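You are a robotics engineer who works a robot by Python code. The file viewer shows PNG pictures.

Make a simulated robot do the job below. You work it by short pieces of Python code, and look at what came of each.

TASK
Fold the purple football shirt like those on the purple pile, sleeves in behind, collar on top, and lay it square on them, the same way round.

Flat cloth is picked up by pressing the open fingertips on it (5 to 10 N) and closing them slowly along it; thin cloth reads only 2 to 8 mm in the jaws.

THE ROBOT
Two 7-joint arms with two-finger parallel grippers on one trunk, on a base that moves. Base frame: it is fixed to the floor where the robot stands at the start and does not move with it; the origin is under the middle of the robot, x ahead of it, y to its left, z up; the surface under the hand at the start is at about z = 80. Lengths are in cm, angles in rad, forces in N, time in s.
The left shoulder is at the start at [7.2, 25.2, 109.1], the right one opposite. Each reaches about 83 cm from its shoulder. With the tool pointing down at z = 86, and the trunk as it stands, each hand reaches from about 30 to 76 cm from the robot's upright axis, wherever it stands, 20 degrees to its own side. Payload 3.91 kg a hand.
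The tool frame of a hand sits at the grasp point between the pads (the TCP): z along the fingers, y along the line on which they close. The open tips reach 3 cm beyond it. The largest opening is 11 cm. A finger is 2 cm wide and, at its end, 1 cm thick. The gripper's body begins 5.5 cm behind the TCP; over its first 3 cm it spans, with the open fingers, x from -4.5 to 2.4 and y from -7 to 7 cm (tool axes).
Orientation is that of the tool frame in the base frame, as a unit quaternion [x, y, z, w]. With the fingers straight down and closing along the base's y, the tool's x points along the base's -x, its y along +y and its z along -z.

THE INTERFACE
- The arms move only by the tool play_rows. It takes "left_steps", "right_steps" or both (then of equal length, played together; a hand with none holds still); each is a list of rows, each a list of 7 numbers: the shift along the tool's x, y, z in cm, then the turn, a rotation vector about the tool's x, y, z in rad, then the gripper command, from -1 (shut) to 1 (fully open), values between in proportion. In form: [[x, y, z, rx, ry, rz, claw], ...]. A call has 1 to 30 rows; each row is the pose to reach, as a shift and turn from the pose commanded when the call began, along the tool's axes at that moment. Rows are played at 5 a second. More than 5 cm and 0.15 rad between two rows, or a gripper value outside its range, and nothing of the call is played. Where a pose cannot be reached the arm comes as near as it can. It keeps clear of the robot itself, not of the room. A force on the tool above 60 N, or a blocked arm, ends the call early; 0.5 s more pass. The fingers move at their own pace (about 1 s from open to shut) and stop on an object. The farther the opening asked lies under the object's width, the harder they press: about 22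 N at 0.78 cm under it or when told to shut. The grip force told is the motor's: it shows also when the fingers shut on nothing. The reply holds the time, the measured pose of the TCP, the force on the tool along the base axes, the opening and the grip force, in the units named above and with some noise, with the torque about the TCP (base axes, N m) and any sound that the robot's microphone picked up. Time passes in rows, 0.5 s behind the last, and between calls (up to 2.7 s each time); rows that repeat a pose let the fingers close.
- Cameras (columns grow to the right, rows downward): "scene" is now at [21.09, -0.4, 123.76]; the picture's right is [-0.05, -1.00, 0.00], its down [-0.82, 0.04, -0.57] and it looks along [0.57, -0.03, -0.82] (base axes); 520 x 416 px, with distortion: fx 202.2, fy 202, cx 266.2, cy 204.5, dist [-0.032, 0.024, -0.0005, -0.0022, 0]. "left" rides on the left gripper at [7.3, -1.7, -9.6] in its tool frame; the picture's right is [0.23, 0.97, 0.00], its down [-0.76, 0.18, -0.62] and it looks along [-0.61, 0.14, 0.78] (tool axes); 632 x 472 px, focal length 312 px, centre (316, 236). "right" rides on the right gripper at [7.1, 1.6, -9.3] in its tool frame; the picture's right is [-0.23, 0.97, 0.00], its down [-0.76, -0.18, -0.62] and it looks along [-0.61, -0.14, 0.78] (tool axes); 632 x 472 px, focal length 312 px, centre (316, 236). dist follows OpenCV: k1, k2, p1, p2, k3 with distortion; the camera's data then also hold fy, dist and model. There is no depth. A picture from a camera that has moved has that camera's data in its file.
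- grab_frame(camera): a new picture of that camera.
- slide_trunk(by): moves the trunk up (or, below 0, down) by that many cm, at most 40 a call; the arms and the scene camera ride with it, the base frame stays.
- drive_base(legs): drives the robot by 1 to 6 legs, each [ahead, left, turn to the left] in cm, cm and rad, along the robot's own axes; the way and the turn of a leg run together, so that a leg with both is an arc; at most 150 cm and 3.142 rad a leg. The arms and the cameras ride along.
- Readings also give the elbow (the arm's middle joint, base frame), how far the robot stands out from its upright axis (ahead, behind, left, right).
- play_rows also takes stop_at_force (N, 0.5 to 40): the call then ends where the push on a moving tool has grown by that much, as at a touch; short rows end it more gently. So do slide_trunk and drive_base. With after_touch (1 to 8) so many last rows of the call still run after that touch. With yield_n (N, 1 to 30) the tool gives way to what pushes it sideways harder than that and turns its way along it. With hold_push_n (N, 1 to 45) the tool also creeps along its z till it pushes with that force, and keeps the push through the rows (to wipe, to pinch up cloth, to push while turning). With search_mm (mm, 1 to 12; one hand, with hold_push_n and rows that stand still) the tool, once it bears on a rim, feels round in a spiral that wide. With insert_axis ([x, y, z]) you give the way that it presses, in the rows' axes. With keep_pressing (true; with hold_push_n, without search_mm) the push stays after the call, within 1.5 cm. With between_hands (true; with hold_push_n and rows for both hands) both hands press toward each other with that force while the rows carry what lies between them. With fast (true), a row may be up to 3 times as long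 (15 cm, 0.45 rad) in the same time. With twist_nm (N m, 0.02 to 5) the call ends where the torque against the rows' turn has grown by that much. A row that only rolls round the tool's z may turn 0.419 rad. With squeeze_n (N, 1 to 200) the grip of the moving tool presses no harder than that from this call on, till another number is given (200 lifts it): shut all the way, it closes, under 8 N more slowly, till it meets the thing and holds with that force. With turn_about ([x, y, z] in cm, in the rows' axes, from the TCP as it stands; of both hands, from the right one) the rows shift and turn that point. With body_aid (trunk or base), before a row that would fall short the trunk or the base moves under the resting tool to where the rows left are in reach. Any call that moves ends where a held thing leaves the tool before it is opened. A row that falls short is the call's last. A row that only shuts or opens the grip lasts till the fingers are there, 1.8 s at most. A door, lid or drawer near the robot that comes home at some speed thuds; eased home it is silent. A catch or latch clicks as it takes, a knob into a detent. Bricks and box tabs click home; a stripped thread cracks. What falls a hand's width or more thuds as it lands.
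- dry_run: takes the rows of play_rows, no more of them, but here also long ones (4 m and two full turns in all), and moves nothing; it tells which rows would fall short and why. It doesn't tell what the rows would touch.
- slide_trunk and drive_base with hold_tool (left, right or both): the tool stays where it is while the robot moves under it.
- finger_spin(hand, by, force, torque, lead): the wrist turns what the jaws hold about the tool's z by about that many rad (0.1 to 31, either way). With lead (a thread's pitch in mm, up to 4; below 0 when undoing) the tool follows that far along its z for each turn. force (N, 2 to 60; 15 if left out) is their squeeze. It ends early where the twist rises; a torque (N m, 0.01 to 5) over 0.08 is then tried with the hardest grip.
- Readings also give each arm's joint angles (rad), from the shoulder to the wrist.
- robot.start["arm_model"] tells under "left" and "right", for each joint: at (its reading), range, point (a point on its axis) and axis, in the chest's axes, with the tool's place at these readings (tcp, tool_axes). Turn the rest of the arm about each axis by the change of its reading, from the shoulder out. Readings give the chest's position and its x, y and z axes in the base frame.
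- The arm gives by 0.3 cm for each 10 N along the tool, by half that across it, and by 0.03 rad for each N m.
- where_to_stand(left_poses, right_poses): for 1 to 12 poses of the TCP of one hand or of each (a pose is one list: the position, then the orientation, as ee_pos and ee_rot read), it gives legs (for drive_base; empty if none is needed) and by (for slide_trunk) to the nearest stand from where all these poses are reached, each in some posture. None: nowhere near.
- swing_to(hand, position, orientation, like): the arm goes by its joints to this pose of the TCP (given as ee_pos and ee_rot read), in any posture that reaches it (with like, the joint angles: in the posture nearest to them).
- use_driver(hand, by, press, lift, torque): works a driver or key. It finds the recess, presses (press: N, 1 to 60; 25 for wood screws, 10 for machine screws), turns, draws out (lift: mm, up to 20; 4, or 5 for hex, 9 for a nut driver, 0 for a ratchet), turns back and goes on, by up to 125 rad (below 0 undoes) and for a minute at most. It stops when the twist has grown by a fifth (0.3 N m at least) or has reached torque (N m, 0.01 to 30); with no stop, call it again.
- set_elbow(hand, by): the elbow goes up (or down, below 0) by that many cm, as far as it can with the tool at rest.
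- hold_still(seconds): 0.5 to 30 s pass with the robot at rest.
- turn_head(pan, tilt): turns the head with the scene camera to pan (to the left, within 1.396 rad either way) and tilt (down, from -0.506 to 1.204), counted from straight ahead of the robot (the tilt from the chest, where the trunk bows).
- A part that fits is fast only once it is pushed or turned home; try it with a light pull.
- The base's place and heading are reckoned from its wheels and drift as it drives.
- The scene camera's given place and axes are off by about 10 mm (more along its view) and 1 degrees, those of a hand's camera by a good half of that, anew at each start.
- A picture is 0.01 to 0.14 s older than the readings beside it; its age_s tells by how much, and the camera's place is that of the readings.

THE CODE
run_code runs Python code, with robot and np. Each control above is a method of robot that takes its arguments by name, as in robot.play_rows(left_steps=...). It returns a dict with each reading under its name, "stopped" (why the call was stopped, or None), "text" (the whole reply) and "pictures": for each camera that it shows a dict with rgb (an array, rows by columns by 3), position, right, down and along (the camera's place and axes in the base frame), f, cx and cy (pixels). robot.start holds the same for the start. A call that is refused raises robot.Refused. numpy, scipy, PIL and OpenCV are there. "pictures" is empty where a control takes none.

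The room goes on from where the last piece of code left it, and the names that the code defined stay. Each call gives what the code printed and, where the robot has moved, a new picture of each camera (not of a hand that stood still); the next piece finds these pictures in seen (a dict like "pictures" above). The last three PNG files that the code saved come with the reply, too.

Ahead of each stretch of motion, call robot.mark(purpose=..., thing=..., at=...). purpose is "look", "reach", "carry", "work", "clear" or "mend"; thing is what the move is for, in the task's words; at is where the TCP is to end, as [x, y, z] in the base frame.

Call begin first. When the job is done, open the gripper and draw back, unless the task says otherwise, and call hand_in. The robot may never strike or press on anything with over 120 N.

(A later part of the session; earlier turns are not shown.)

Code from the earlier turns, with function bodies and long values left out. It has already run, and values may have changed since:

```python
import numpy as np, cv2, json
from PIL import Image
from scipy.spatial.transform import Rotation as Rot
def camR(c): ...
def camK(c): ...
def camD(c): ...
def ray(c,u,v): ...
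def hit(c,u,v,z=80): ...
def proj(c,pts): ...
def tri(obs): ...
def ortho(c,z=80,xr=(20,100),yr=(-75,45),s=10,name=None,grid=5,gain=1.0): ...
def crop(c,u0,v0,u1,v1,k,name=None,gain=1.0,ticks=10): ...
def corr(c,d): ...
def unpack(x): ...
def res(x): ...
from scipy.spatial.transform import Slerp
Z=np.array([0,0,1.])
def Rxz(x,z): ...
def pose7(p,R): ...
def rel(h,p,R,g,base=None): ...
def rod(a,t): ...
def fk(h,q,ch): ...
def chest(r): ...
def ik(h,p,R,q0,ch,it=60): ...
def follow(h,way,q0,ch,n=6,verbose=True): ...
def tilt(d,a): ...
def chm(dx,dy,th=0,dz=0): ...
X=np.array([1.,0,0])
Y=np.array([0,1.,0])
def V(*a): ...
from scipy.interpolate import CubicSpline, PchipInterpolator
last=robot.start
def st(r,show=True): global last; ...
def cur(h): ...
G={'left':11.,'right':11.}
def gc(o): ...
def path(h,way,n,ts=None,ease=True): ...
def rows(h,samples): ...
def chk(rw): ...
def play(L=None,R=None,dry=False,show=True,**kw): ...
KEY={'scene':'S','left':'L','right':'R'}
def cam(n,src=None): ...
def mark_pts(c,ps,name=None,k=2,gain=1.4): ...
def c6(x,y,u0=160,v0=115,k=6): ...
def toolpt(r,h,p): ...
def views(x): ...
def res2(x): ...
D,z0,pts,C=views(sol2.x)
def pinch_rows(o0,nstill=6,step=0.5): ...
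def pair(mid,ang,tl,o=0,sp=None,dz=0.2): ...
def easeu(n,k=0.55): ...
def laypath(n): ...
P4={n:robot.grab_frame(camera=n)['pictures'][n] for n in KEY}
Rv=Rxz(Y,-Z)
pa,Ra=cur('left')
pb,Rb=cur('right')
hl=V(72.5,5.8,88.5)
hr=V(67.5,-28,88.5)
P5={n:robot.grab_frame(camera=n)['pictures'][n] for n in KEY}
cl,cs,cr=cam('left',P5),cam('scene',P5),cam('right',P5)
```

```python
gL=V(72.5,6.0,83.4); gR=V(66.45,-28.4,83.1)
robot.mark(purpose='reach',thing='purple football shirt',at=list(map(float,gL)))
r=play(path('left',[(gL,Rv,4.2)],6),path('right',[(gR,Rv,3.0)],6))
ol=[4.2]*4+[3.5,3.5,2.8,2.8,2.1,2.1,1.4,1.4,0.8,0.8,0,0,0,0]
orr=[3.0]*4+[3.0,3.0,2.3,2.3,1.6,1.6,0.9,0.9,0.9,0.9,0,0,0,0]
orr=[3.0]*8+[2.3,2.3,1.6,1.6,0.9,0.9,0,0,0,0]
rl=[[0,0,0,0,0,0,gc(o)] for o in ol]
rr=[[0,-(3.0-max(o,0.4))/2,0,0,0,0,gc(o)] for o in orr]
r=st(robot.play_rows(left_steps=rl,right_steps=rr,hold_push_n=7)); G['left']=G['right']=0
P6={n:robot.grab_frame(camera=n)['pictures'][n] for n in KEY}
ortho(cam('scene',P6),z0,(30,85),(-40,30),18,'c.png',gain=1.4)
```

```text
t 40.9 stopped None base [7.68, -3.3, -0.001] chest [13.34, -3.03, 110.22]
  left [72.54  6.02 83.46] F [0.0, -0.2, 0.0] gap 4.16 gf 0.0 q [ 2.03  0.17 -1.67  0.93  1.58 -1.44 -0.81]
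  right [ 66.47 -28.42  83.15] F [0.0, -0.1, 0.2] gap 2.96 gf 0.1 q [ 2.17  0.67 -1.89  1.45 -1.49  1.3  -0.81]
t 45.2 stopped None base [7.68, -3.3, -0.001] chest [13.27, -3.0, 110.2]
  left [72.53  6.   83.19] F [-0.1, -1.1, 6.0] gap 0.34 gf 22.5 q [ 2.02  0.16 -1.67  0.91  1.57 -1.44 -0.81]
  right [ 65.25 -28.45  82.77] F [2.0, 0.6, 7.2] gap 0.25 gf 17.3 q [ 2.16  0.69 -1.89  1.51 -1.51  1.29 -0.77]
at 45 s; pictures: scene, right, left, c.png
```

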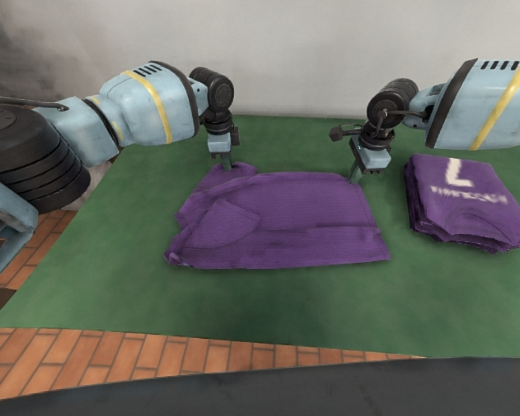

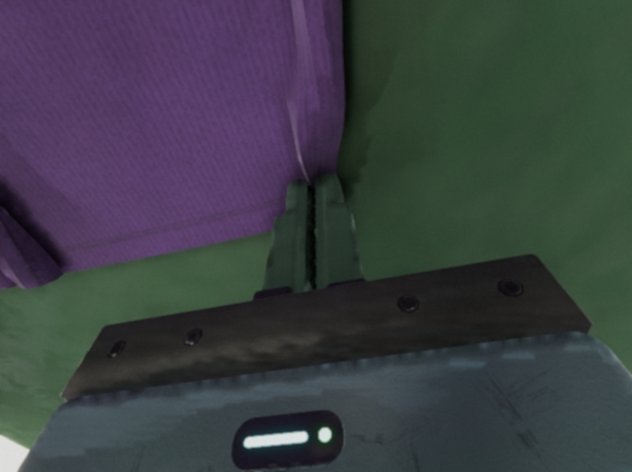

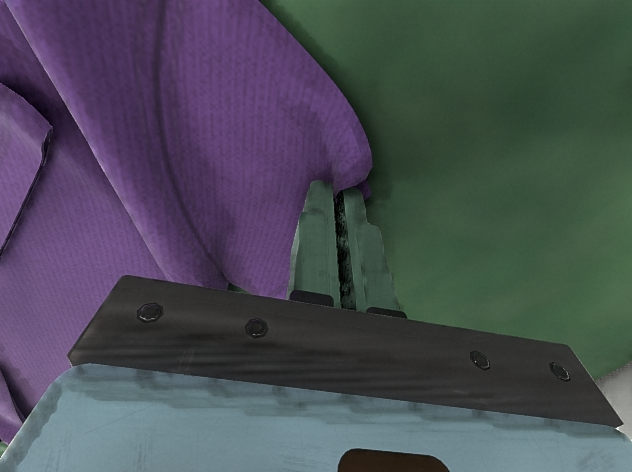

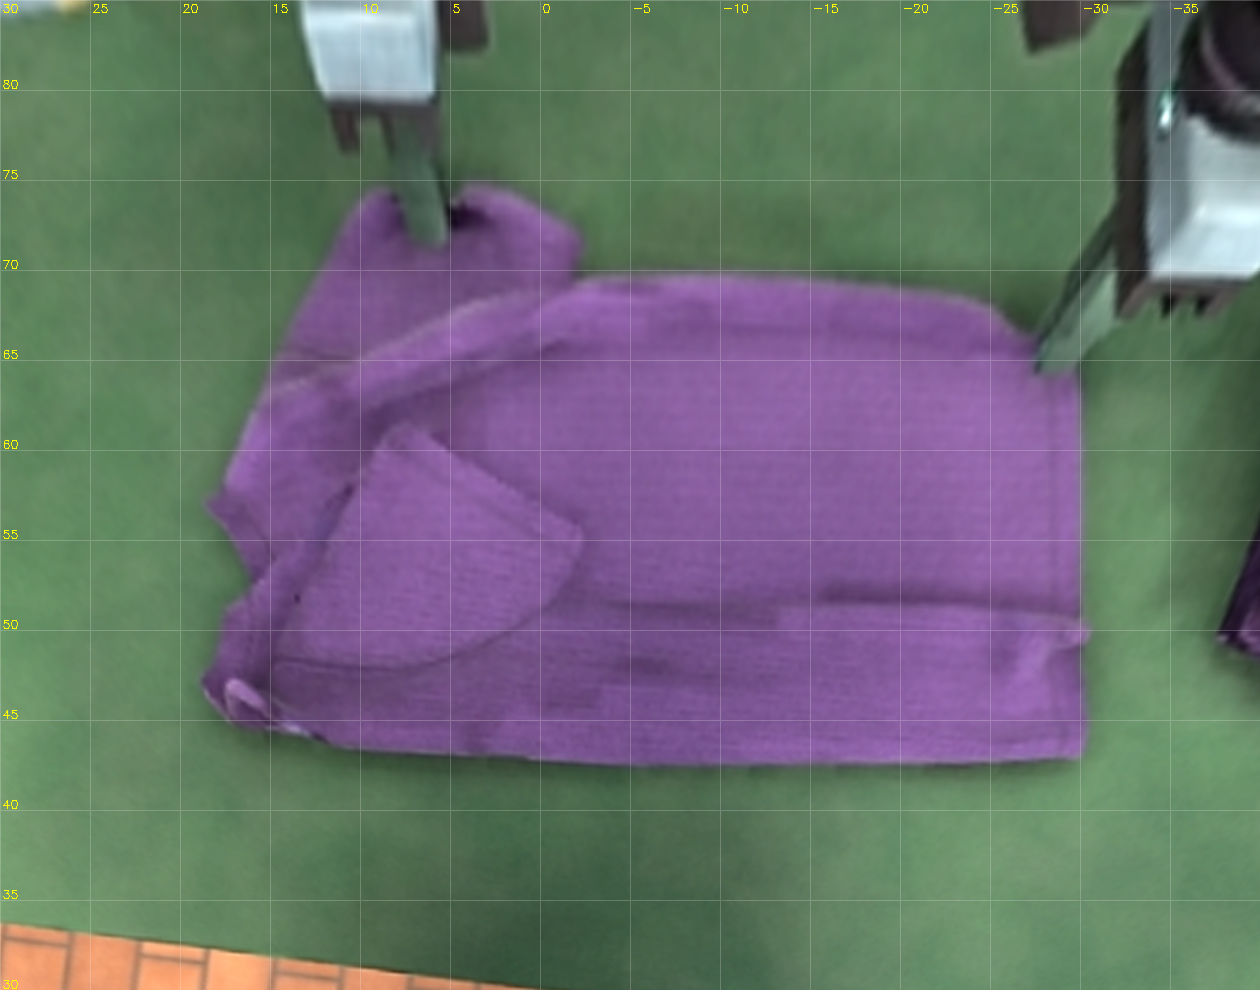

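```python
def fromF(F,tl,o=0,x=Y,d=X):
    zt=tilt(d,tl); return (V(*F)-3*zt,Rxz(x,zt),o)
pl=[];pr=[]
for u in easeu(17,0.5):
    th=np.pi*u; RL_=np.interp(u,[0,.3,1],[10.2,11,10.7]); RR_=np.interp(u,[0,1],[3.45,3.2])
    pl.append(fromF((62.3+RL_*np.cos(th),6.0,80.2+10*np.sin(th)+1.7*u),0.5*u))
    pr.append(fromF((61.8+RR_*np.cos(th),-28.45,79.8+3.5*np.sin(th)+1.5*u),0.7*u))
t=play(pl,pr,dry=True)
if 'every row' in t:
    robot.mark(purpose='work',thing='purple football shirt',at=list(map(float,pl[-1][0])))
    r=play(pl,pr)
    P7={n:robot.grab_frame(camera=n)['pictures'][n] for n in KEY}
    ortho(cam('scene',P7),z0+.6,(30,85),(-40,30),18,'c.png',gain=1.4)
```

```text
{'left_steps': (np.float64(2.7), np.float64(0.038)), 'right_steps': (np.float64(0.95), np.float64(0.053))}
every row is in reach
t 49.1 stopped None base [7.68, -3.3, -0.001] chest [13.34, -3.05, 110.2]
  left [50.11  6.   84.15] F [0.2, -0.3, 0.1] gap 0.32 gf 21.5 q [ 2.1   0.5  -1.87  2.3   0.89 -1.49  0.33]
  right [ 56.57 -28.47  83.28] F [0.1, 0.3, 0.7] gap 0.23 gf 16.6 q [ 2.11  1.05 -2.    2.31 -2.6   1.16  0.  ]
at 49 s; pictures: scene, right, left, c.png
```

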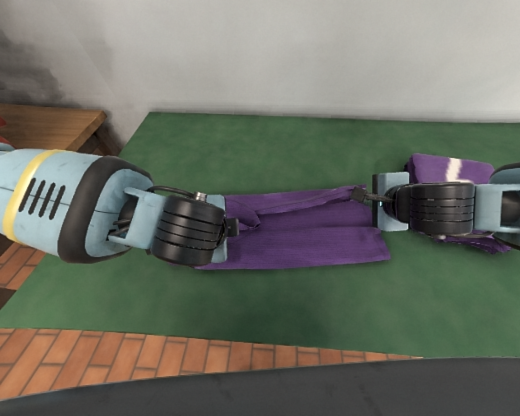

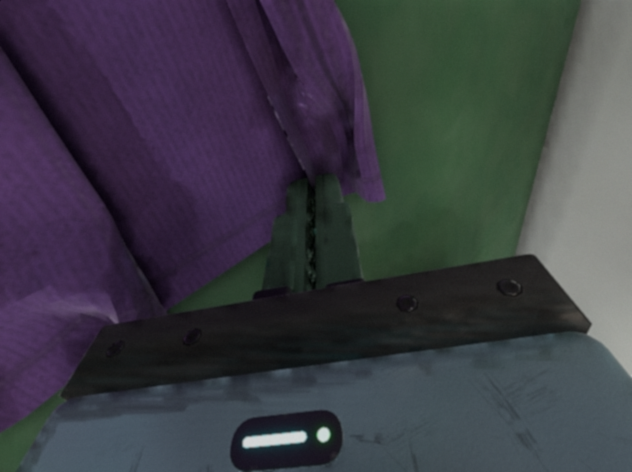

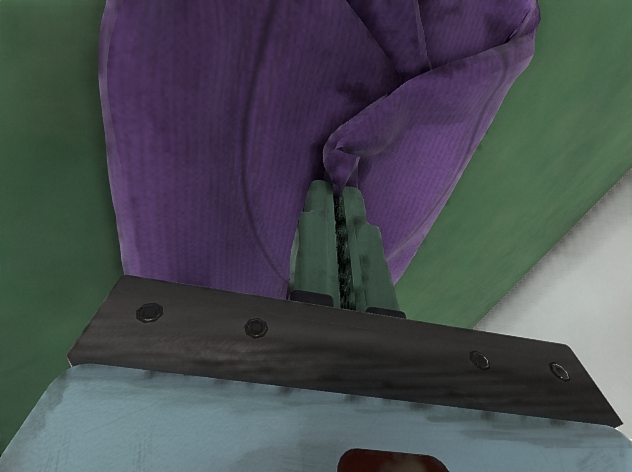

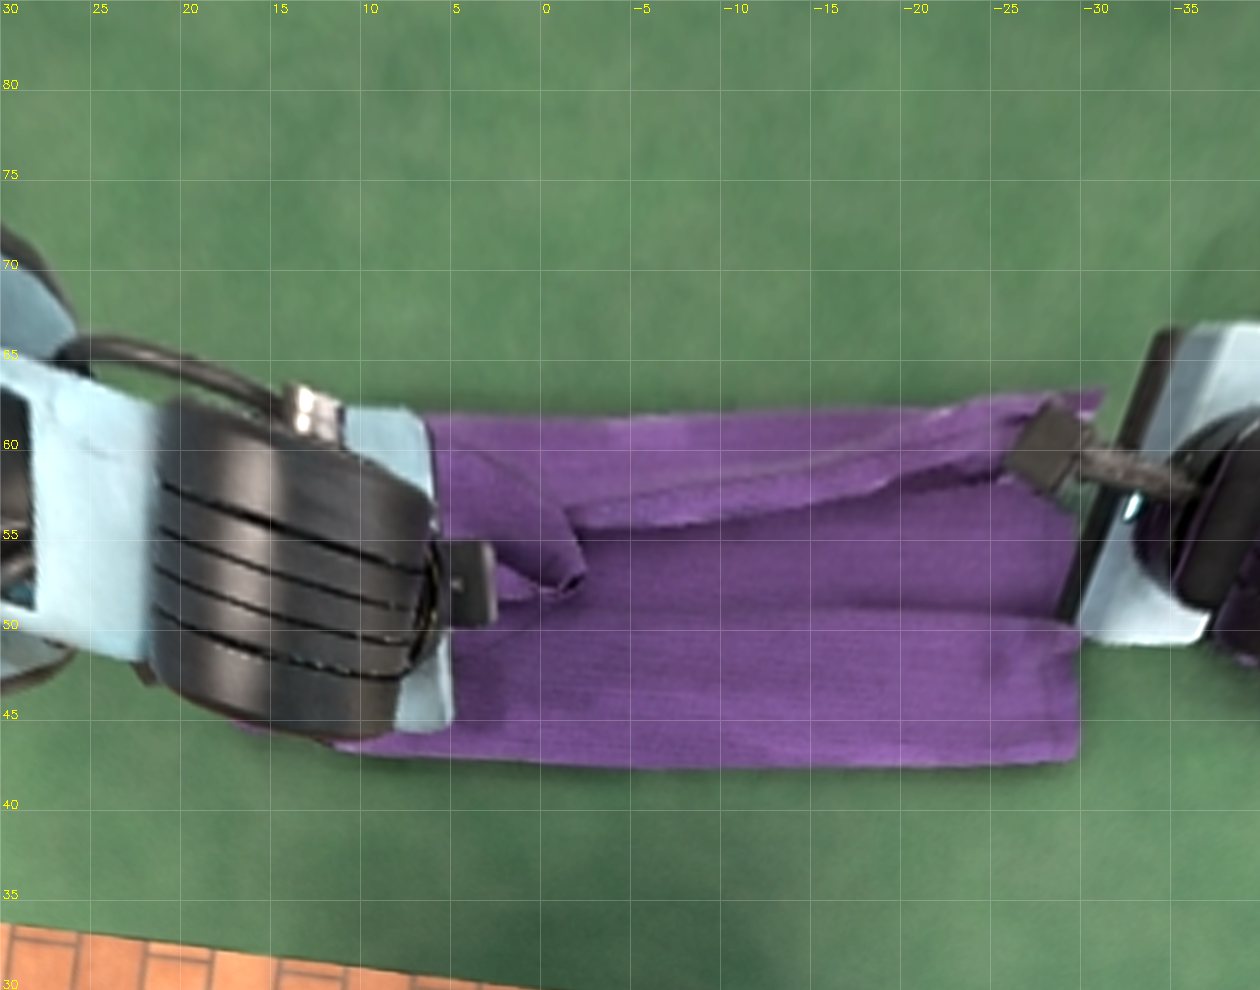

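```python
crop(P7['right'],150,0,450,260,4,'a.png',2.3)
crop(P7['left'],280,0,580,300,4,'b.png',1.7)
crop(P7['scene'],215,170,400,280,7,'c.png',1.6)
cl,cs,cr=cam('left',P7),cam('scene',P7),cam('right',P7)
print(hit(cr,385,199,80),hit(cr,358,60,80.4),hit(cr,335,0,80.6),hit(cl,540,10,80.5),hit(cl,532,62,81),hit(cl,400,282,81),hit(cl,100,60,80.5),hit(cl,122,270,80.5))
```

```text
[ 64.25 -32.4   80.  ] [ 63.05 -23.65  80.4 ] [ 62.01 -21.14  80.6 ] [60.94 15.31 80.5 ] [61.86 13.34 81.  ] [61.8  -3.57 81.  ] [43.   10.77 80.5 ] [42.5   2.56 80.5 ]
at 49 s; pictures: a.png, b.png, c.png
```

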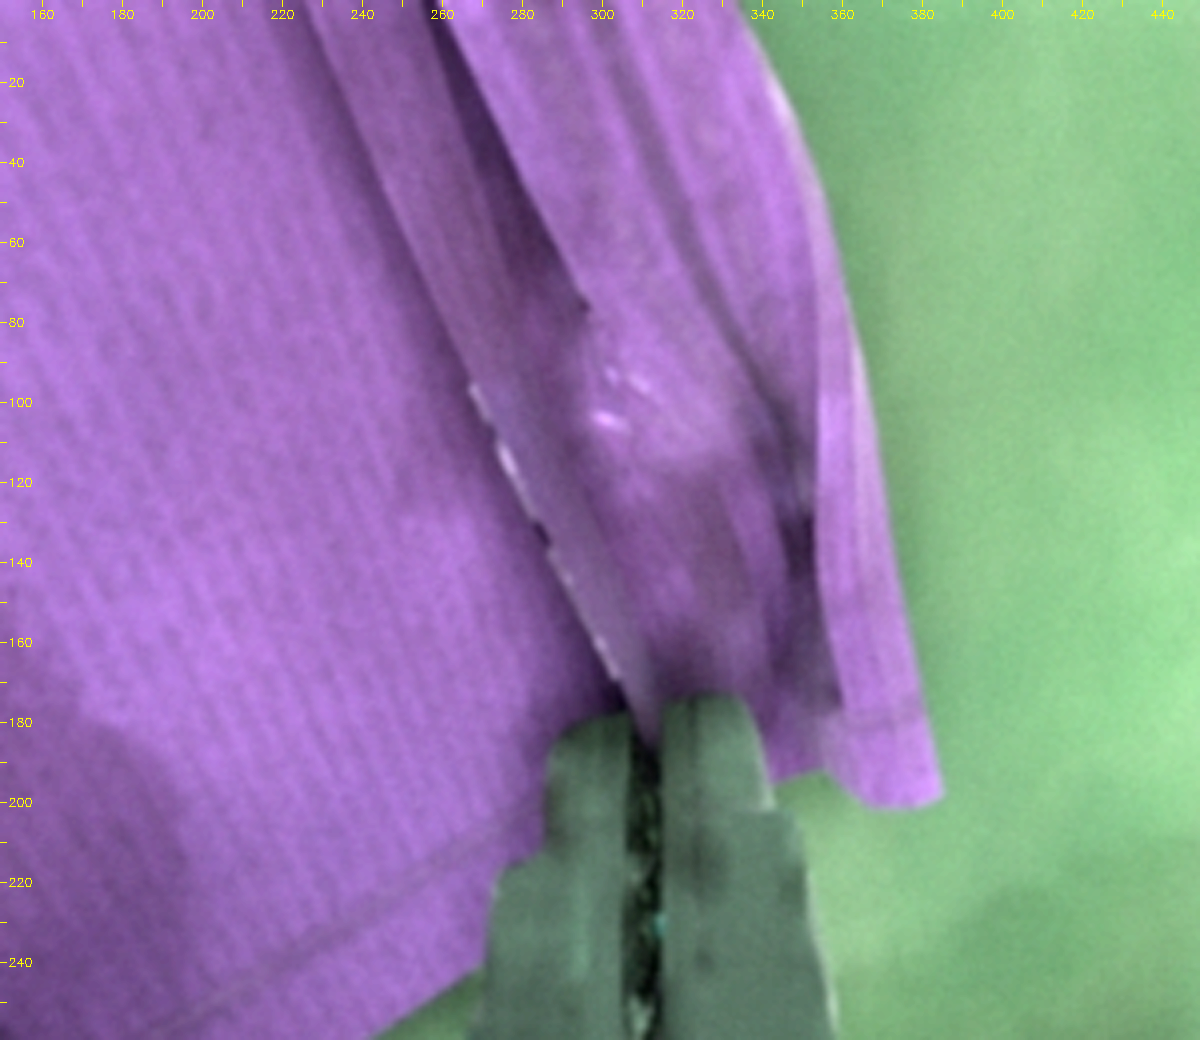

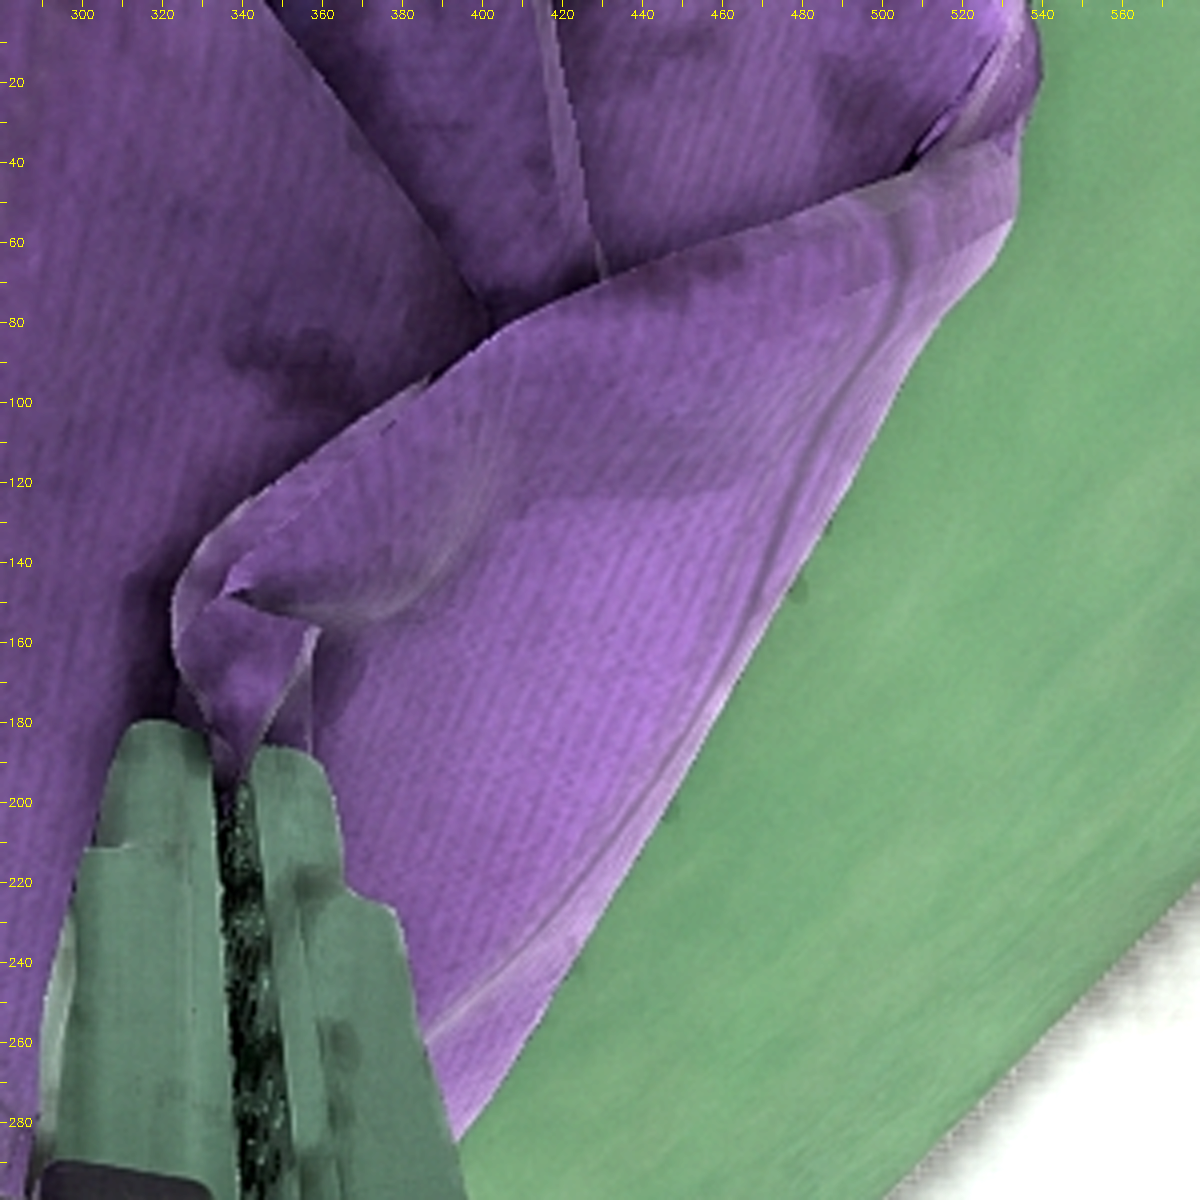

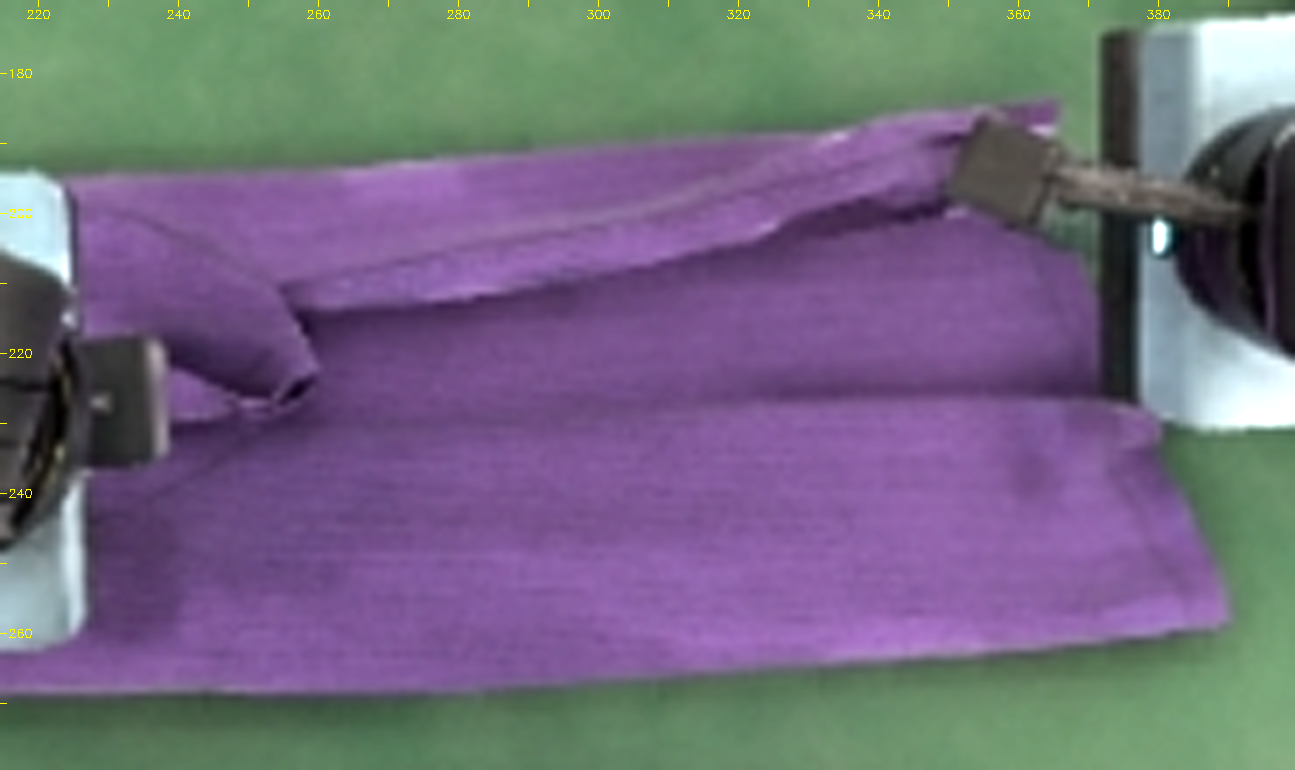

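```python
print('corner',tri([(cr,385,199),(cs,365.5,184)]))
seamL=np.array([(505,50),(503,72),(487,100),(476,130),(468,153),(447,187),(415,228),(388,258)],float)
fL=PchipInterpolator(np.arange(len(seamL)),seamL)
for uv in [(229,199),(238,202.3),(246,207)]:
    best=min((tri([(cs,*uv),(cl,*fL(t))]) for t in np.linspace(0,7,141)),key=lambda a:a[1][0]); print(uv,best)
for z in(80.5,82,83): print(z,hit(cs,240,194,z),hit(cl,420,245,z),hit(cs,290,191.5,z))
```

```text
corner (array([ 62.  , -30.27,  82.19]), [0.06917531003728702, 0.06917531003727836])
(229, 199) (array([60.24,  4.93, 81.17]), [0.015608841583652984, 0.01560884158366804])
(238, 202.3) (array([58.83,  2.6 , 81.5 ]), [0.0008104179571628181, 0.0008104179571521038])
(246, 207) (array([57.54,  0.74, 81.53]), [0.22366036681280674, 0.22366036681281126])
80.5 [62.14  2.27 80.5 ] [62.41  0.08 80.5 ] [ 62.14 -10.74  80.5 ]
82 [60.98  2.08 82.  ] [59.81  1.92 82.  ] [ 60.98 -10.46  82.  ]
83 [60.21  1.96 83.  ] [58.08  3.15 83.  ] [ 60.2  -10.27  83.  ]
at 49 s; pictures: none, as the robot has not moved
```

```python
pr=[fromF((58.5-3.6*u,-28.45,81.0+1.2*np.sin(np.pi*u)+0.2*u),0.7-0.17*u) for u in easeu(7)]
t=play(None,pr,dry=True)
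if 'every row' in t:
    robot.mark(purpose='work',thing='purple football shirt',at=list(map(float,pr[-1][0])))
    r=play(None,pr)
    P8={n:robot.grab_frame(camera=n)['pictures'][n] for n in KEY}
    ortho(cam('scene',P8),z0+.6,(35,70),(-40,20),20,'c.png',gain=1.5)
    crop(P8['right'],150,0,480,260,4,'a.png',2.3)
```

```text
{'right_steps': (np.float64(0.71), np.float64(0.032))}
every row is in reach
t 51.0 stopped None base [7.68, -3.3, -0.001] chest [13.35, -3.05, 110.2]
  left [50.12  6.01 84.17] F [0.2, -0.3, 0.1] gap 0.32 gf 21.8 q [ 2.1   0.5  -1.87  2.3   0.89 -1.49  0.33]
  right [ 53.36 -28.5   83.75] F [0.3, 0.5, 0.1] gap 0.23 gf 16.7 q [ 2.16  1.07 -1.98  2.36 -2.37  1.2  -0.08]
at 51 s; pictures: scene, right, c.png, a.png
```

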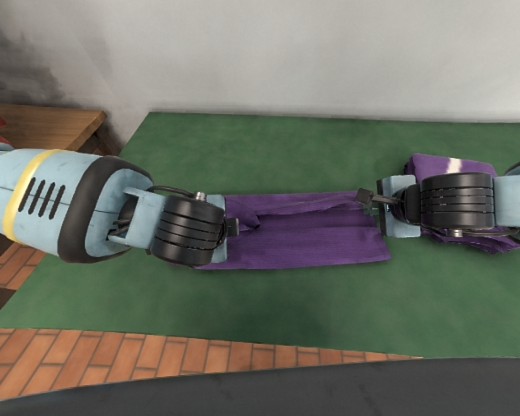

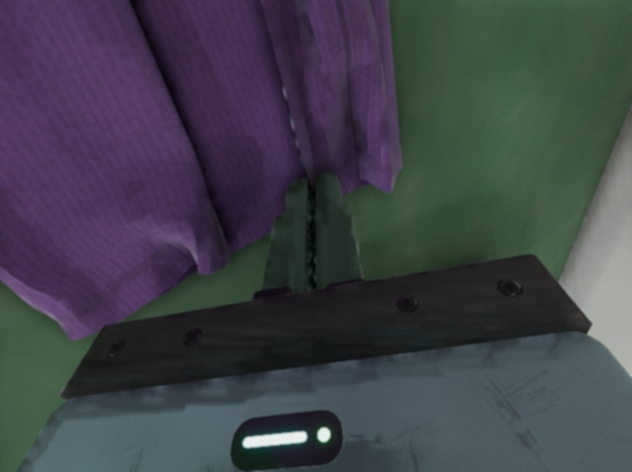

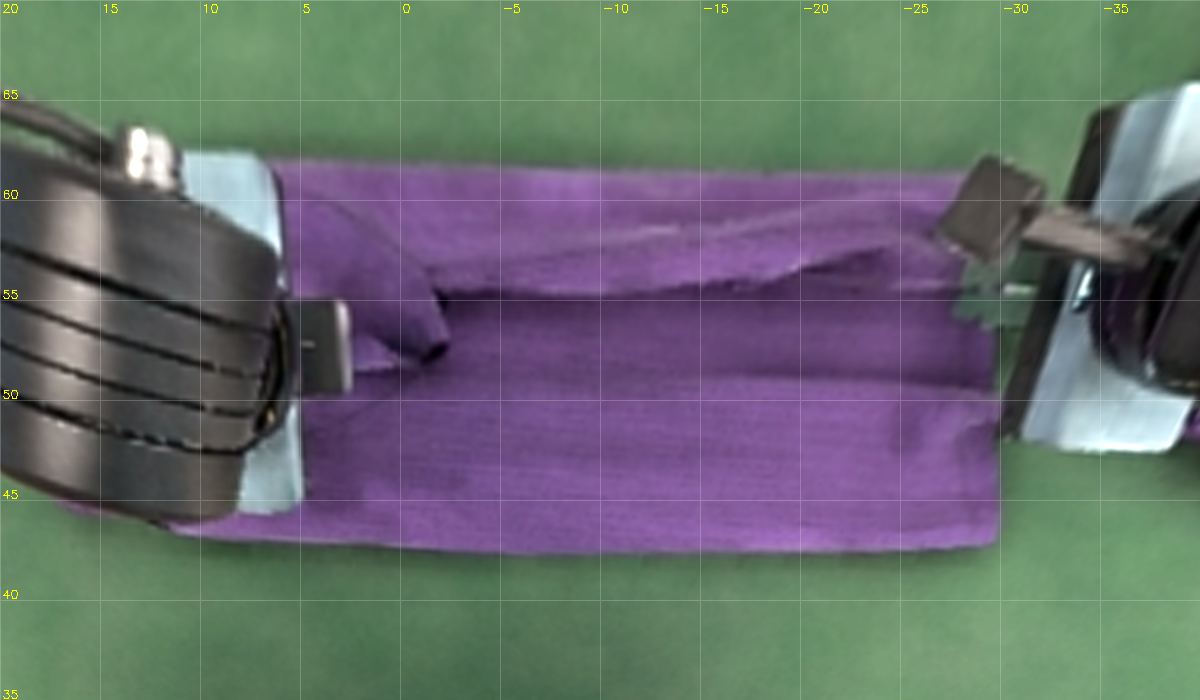

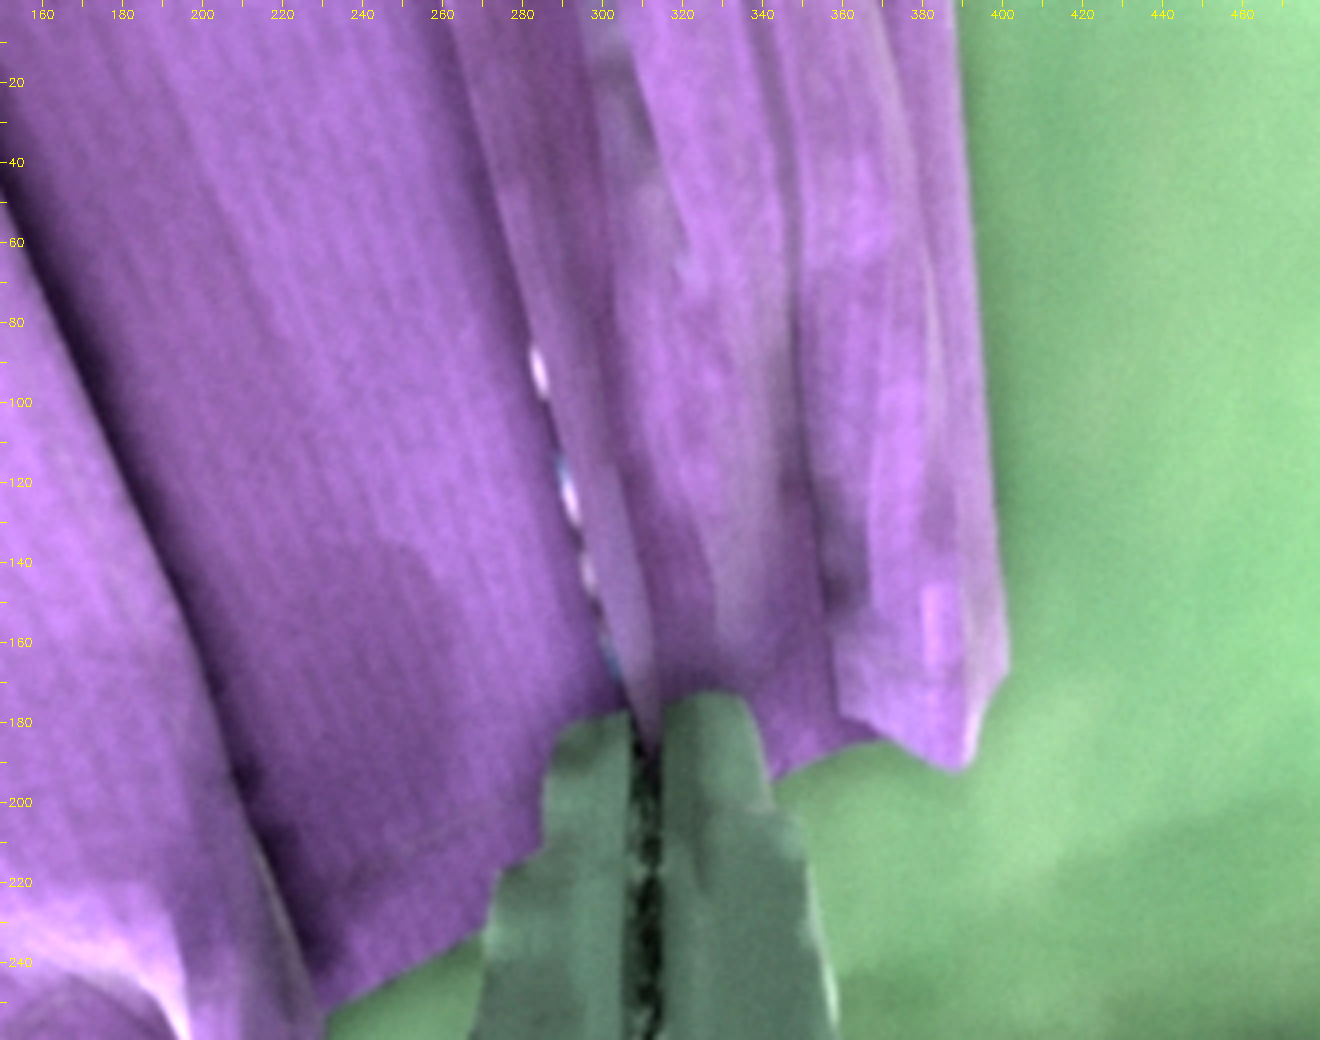

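```python
pa,Ra=cur('left'); pb,Rb=cur('right'); za=Ra.apply([0,0,1]); zb=Rb.apply([0,0,1])
def sl2(R0,R1,t): return Slerp([0,1],Rot.concatenate([R0,R1]))(t)
robot.mark(purpose='clear',thing='purple football shirt',at=list(map(float,pa-3*za+6*Z)))
def relz(p,R,z): return [(p+.2*Z,R,1.6),(p-.5*z+.4*Z,R,2.6),(p-1.5*z+.6*Z,R,3),(p-2.6*z+1.5*Z,sl2(R,Rv,.1),3.5),(p-3*z+3.5*Z,sl2(R,Rv,.3),4),(p-3*z+6*Z,sl2(R,Rv,.5),4.5),(p-3*z+8*Z,sl2(R,Rv,.65),5)]
r=play(relz(pa,Ra,za),relz(pb,Rb,zb))
P9={n:robot.grab_frame(camera=n)['pictures'][n] for n in KEY}
ortho(cam('scene',P9),z0+.6,(35,70),(-40,25),20,'c.png',gain=1.5)
crop(P9['right'],100,0,520,300,3,'a.png',2.2); crop(P9['left'],150,0,600,300,3,'b.png',1.6)
```

```text
t 53.1 stopped None base [7.67, -3.3, -0.001] chest [13.38, -3.04, 110.08]
  left [48.69  5.94 94.89] F [0.0, -0.2, -0.2] gap 5.02 gf 0.0 q [ 2.28  0.54 -1.6   2.19  1.55 -1.55  0.08]
  right [ 51.93 -28.47  94.38] F [0.1, 0.1, 0.3] gap 5.0 gf 0.1 q [ 2.45  1.04 -1.83  2.23 -1.58  1.42 -0.39]
at 53 s; pictures: scene, right, left, c.png, a.png, b.png
```

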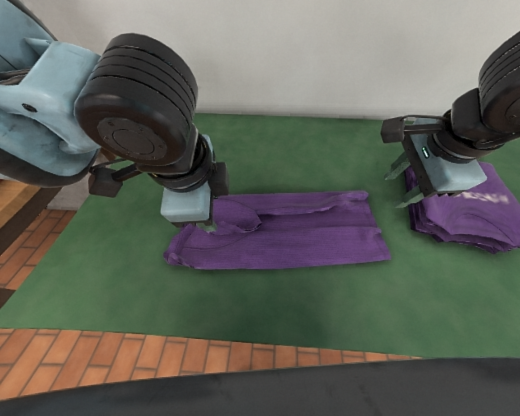

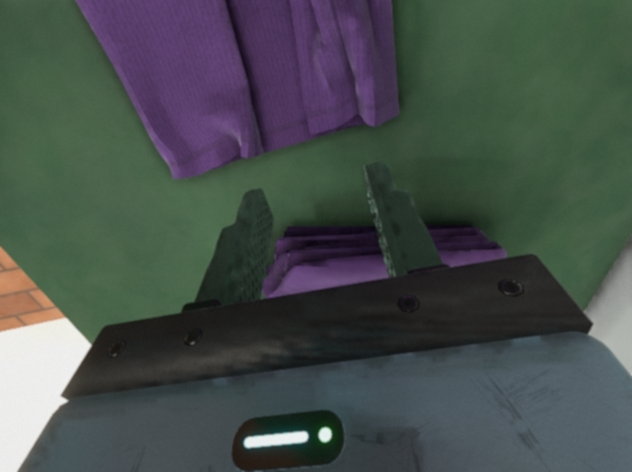

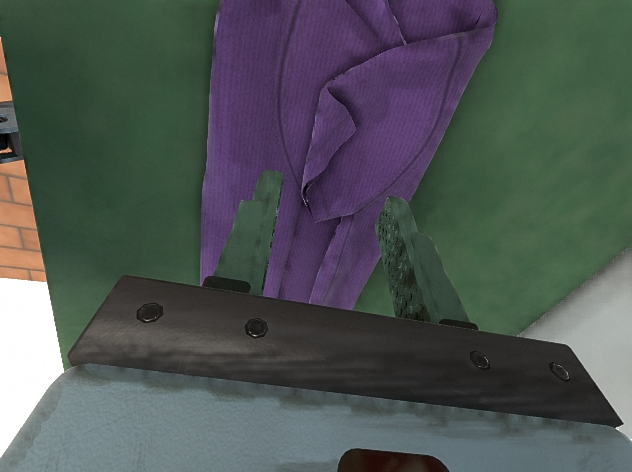

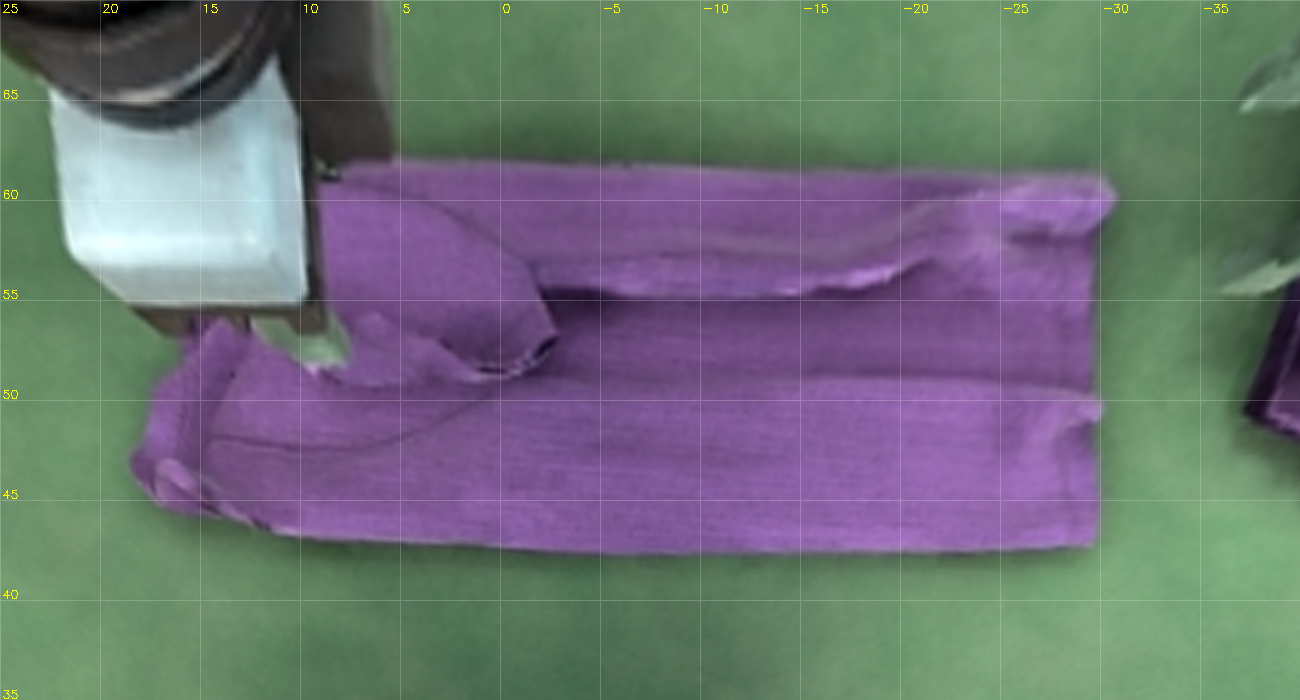

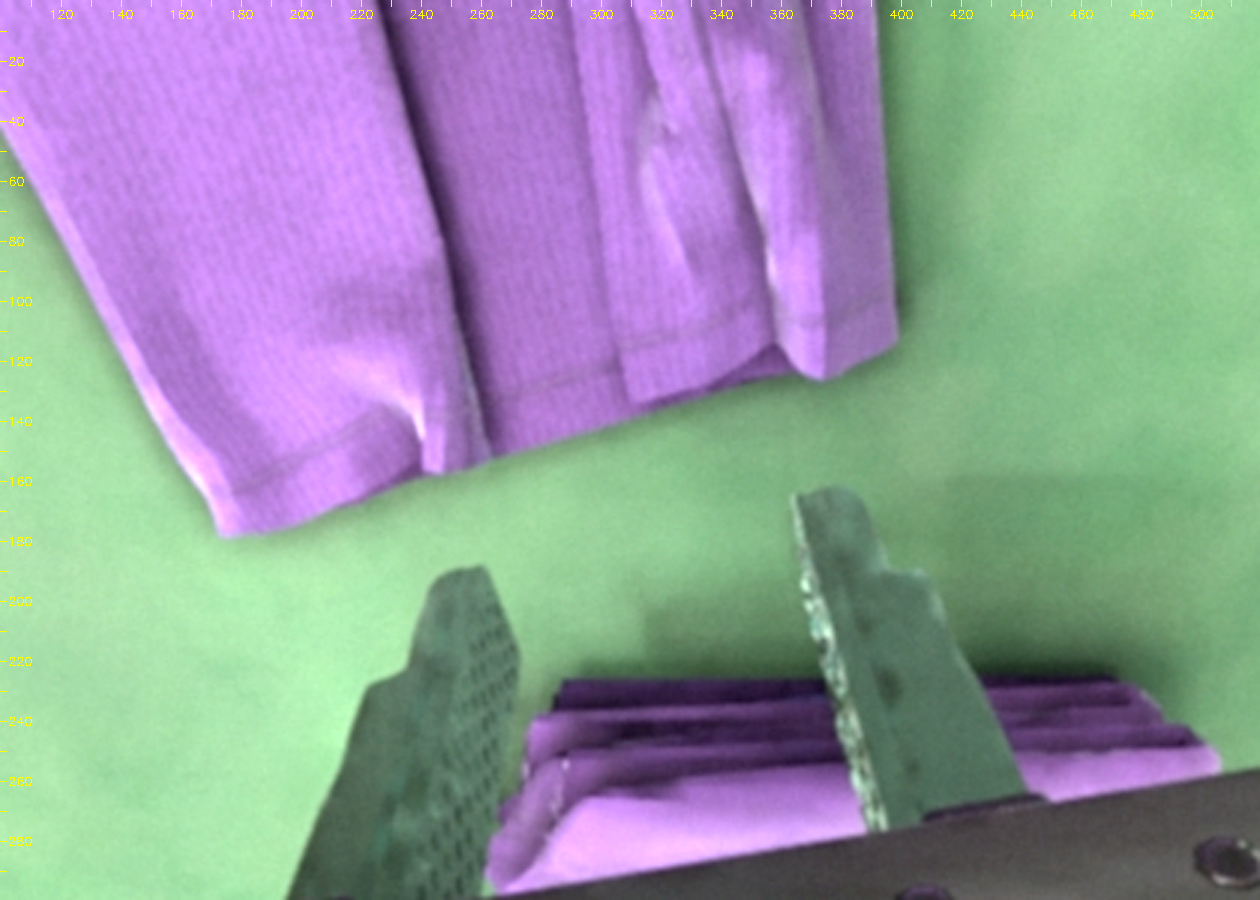

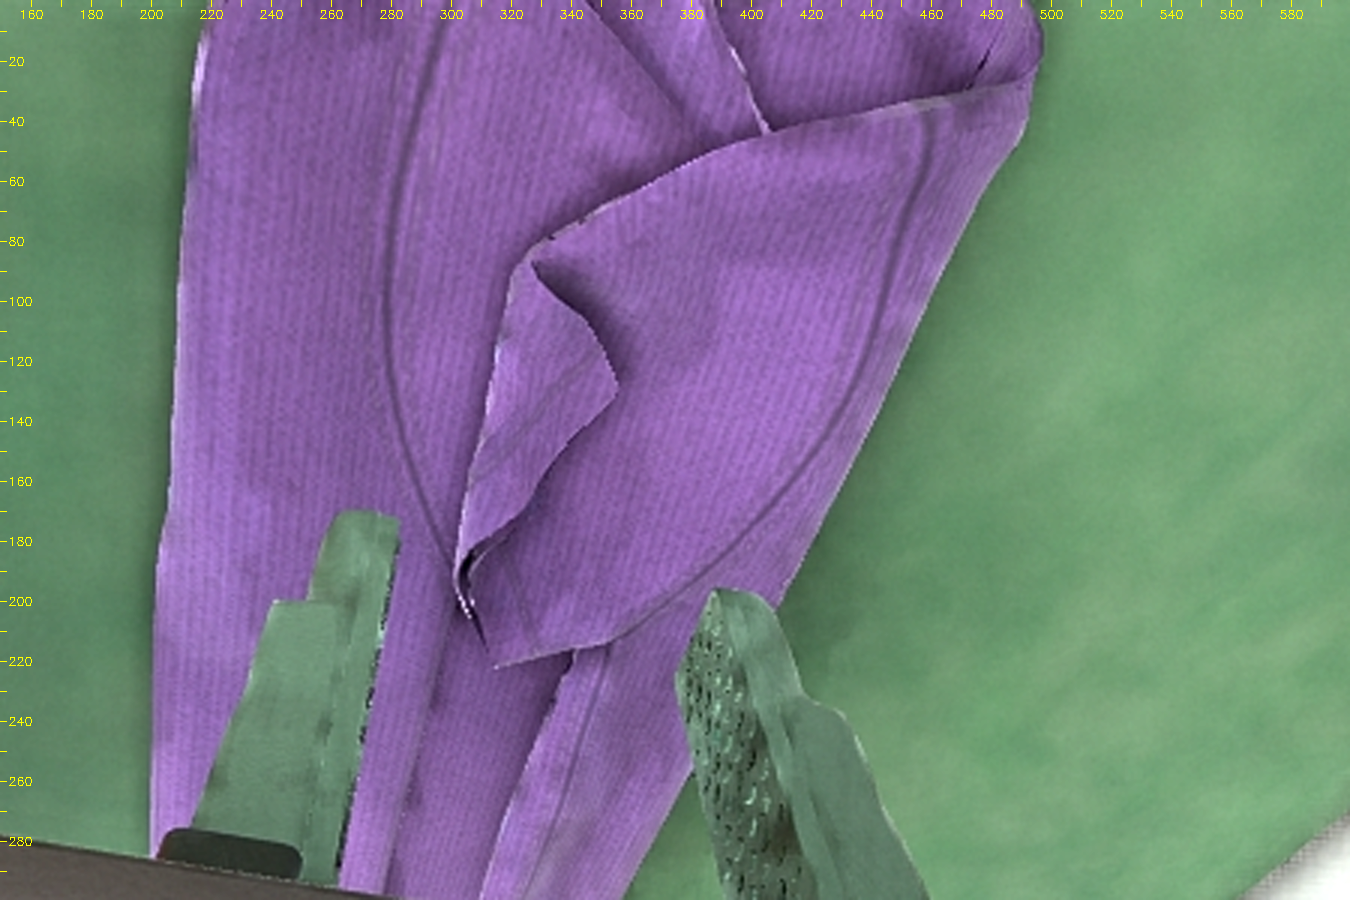

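```python
cr=cam('right',P9); cs=cam('scene',P9)
print('hem corners',hit(cr,174,178,80.6),hit(cr,398,114,80.6),hit(cs,390.5,260,80.6))
def duo(F,hd,tl,sp=15.6,o=0,sr=1):
    """F fingertip middle, hd heading of the lay direction, tl>0 fingers point along hd"""
    d=V(np.cos(hd),np.sin(hd),0); l=V(-d[1],d[0],0); zt=tilt(d,tl); p=V(*F)-3*zt
    return (p+l*sp/2,Rxz(l,zt),o),(p-l*sp/2,Rxz(sr*l,zt),o)
def test(seq,ch,qs):
    o=[]
    for i,h in enumerate(('left','right')):
        o.append(follow(h,[(n,*d[i][:2]) for n,d in seq],qs[i],ch))
    return o
qs=[last['left_joint angles'],last['right_joint angles']]
qs=test([('hem',duo((52,-26.4,80),np.pi/2,0)),('up',duo((47,-20,105),1.2,0)),('top',duo((40,-15,126),.7,0.2)),('hang',duo((25.5,-14,126),-.1,0.0)),('low',duo((25.5,-14,118),-.1,0))],chm(-6,-14),qs)
qs=test([('drv',duo((42,-15.6,118),-.1,0)),('end',duo((77,-19,81),-.1,0)),('mid',duo((56,-17,80),-.1,0)),('lift',duo((54,-17,110),-.2,0))],chm(10.5,-15.6),qs)
qs=test([('near',duo((41,-46,105),-.29,0)),('place',duo((65,-52.5,86.5),-.29,-.2))],chm(7,-38,-.29),qs)
```

```text
hem corners [ 42.51 -29.55  80.6 ] [ 61.1  -29.95  80.6 ] [ 42.53 -29.57  80.6 ]
l hem      [ 2.   -0.18 -1.67  1.11  1.52 -1.46  1.3 ] err 0.0 0.00 worst 0.0 elbow [ 33.   2. 106.]
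l up       [ 2.56  0.12 -1.6   1.49  2.02 -1.63  1.01] err 0.0 0.00 worst 0.0 elbow [ 31.  12. 124.]
l top      [ 2.97  0.19 -1.52  1.32  2.19 -2.01  0.36] err 0.2 0.01 worst 0.3 elbow [ 23.  15. 135.]
l hang     [ 2.9   0.37 -1.3   1.57  2.41 -2.01 -0.15] err 0.2 0.01 worst 0.4 elbow [ 23.  20. 133.]
l low      [ 2.75  0.43 -1.28  1.85  2.33 -1.88 -0.04] err 0.0 0.00 worst 0.1 elbow [ 26.  22. 129.]
r hem      [ 2.08  0.2  -1.81  0.89 -1.43  1.37 -2.47] err 0.0 0.00 worst 0.0 elbow [ 34. -43. 108.]
r up       [ 2.56  0.2  -1.83  1.06 -1.11  1.66 -1.96] err 0.0 0.00 worst 0.0 elbow [ 31. -43. 123.]
r top      [ 2.83  0.25 -1.52  1.09 -1.06  1.88 -1.29] err 0.0 0.00 worst 0.0 elbow [ 26. -45. 131.]
r hang     [ 2.9   0.37 -1.27  1.61 -0.7   2.01  0.1 ] err 0.1 0.01 worst 0.2 elbow [ 23. -49. 133.]
r low      [ 2.75  0.43 -1.26  1.88 -0.79  1.87  0.2 ] err 0.0 0.00 worst 0.0 elbow [ 26. -51. 129.]
l drv      [ 2.75  0.43 -1.28  1.85  2.33 -1.88 -0.04] err 0.0 0.00 worst 0.0 elbow [ 42.  21. 129.]
l end      [ 2.05 -0.14 -1.79  0.41  1.74 -1.44 -1.12] err 0.0 0.00 worst 0.0 elbow [ 50.   2. 107.]
l mid      [ 2.19  0.38 -1.89  1.82  1.58 -1.27 -0.24] err 0.0 0.00 worst 0.0 elbow [ 50.  19. 111.]
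l lift     [ 2.65  0.38 -1.58  1.64  2.1  -1.72 -0.47] err 0.0 0.00 worst 0.0 elbow [ 45.  19. 126.]
r drv      [ 2.75  0.43 -1.26  1.88 -0.79  1.87  0.21] err 0.0 0.00 worst 0.0 elbow [ 42. -52. 129.]
r end      [ 2.09  0.18 -1.79  0.88 -1.44  1.39 -0.78] err 0.0 0.00 worst 0.0 elbow [ 51. -44. 108.]
r mid      [ 2.18  0.48 -1.88  1.93 -1.6   1.29 -0.03] err 0.0 0.00 worst 0.0 elbow [ 49. -54. 110.]
r lift     [ 2.66  0.48 -1.54  1.8  -1.02  1.73 -0.  ] err 0.0 0.00 worst 0.0 elbow [ 44. -54. 125.]
l near     [ 2.59  0.56 -1.48  2.13  2.11 -1.64  0.03] err 0.0 0.00 worst 0.0 elbow [ 50.  -9. 123.]
l place    [ 2.16  0.23 -1.74  1.02  1.84 -1.62 -0.79] err 0.0 0.00 worst 0.0 elbow [ 54. -21. 111.]
r near     [ 2.58  0.43 -1.47  2.06 -1.05  1.62  0.09] err 0.0 0.00 worst 0.0 elbow [ 30. -83. 124.]
r place    [ 2.15  0.08 -1.72  0.89 -1.3   1.63 -0.77] err 0.0 0.00 worst 0.0 elbow [ 39. -74. 110.]
at 53 s; pictures: none, as the robot has not moved
```

```python
(hl,Rh,_),(hr,_,_)=duo((51.9,-26.5,83.8),np.pi/2,0,15.5)
robot.mark(purpose='reach',thing='purple football shirt',at=list(map(float,hl)))
r=st(robot.drive_base(legs=[[-13.7,-10.7,0]]))
pl=path('left',[(V(40,-18,93),sl2(cur('left')[1],Rh,.65),4.8),(hl,Rh,4.8)],16,ts=[.6,1])
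pr=path('right',[(V(54,-32,93),sl2(cur('right')[1],Rh,.65),4.8),(hr,Rh,4.8)],16,ts=[.6,1])
t=play(pl,pr,dry=True)
ortho(cam('scene'),z0+.6,(35,70),(-40,25),20,'c.png',gain=1.5)
```

```text
t 55.0 stopped None base [-5.93, -13.79, 0.002] chest [-0.48, -13.86, 110.06]
  left [34.78 -4.87 94.89] F [-0.2, -0.3, -0.3] gap 5.02 gf 0.0 q [ 2.28  0.54 -1.6   2.2   1.55 -1.55  0.09]
  right [ 38.1  -39.28  94.34] F [-0.2, 0.1, 0.1] gap 5.0 gf 0.2 q [ 2.45  1.04 -1.83  2.23 -1.58  1.42 -0.39]
{'left_steps': (np.float64(2.0), np.float64(0.14)), 'right_steps': (np.float64(2.23), np.float64(0.14))}
every row is in reach
at 55 s; pictures: scene, right, left, c.png
```

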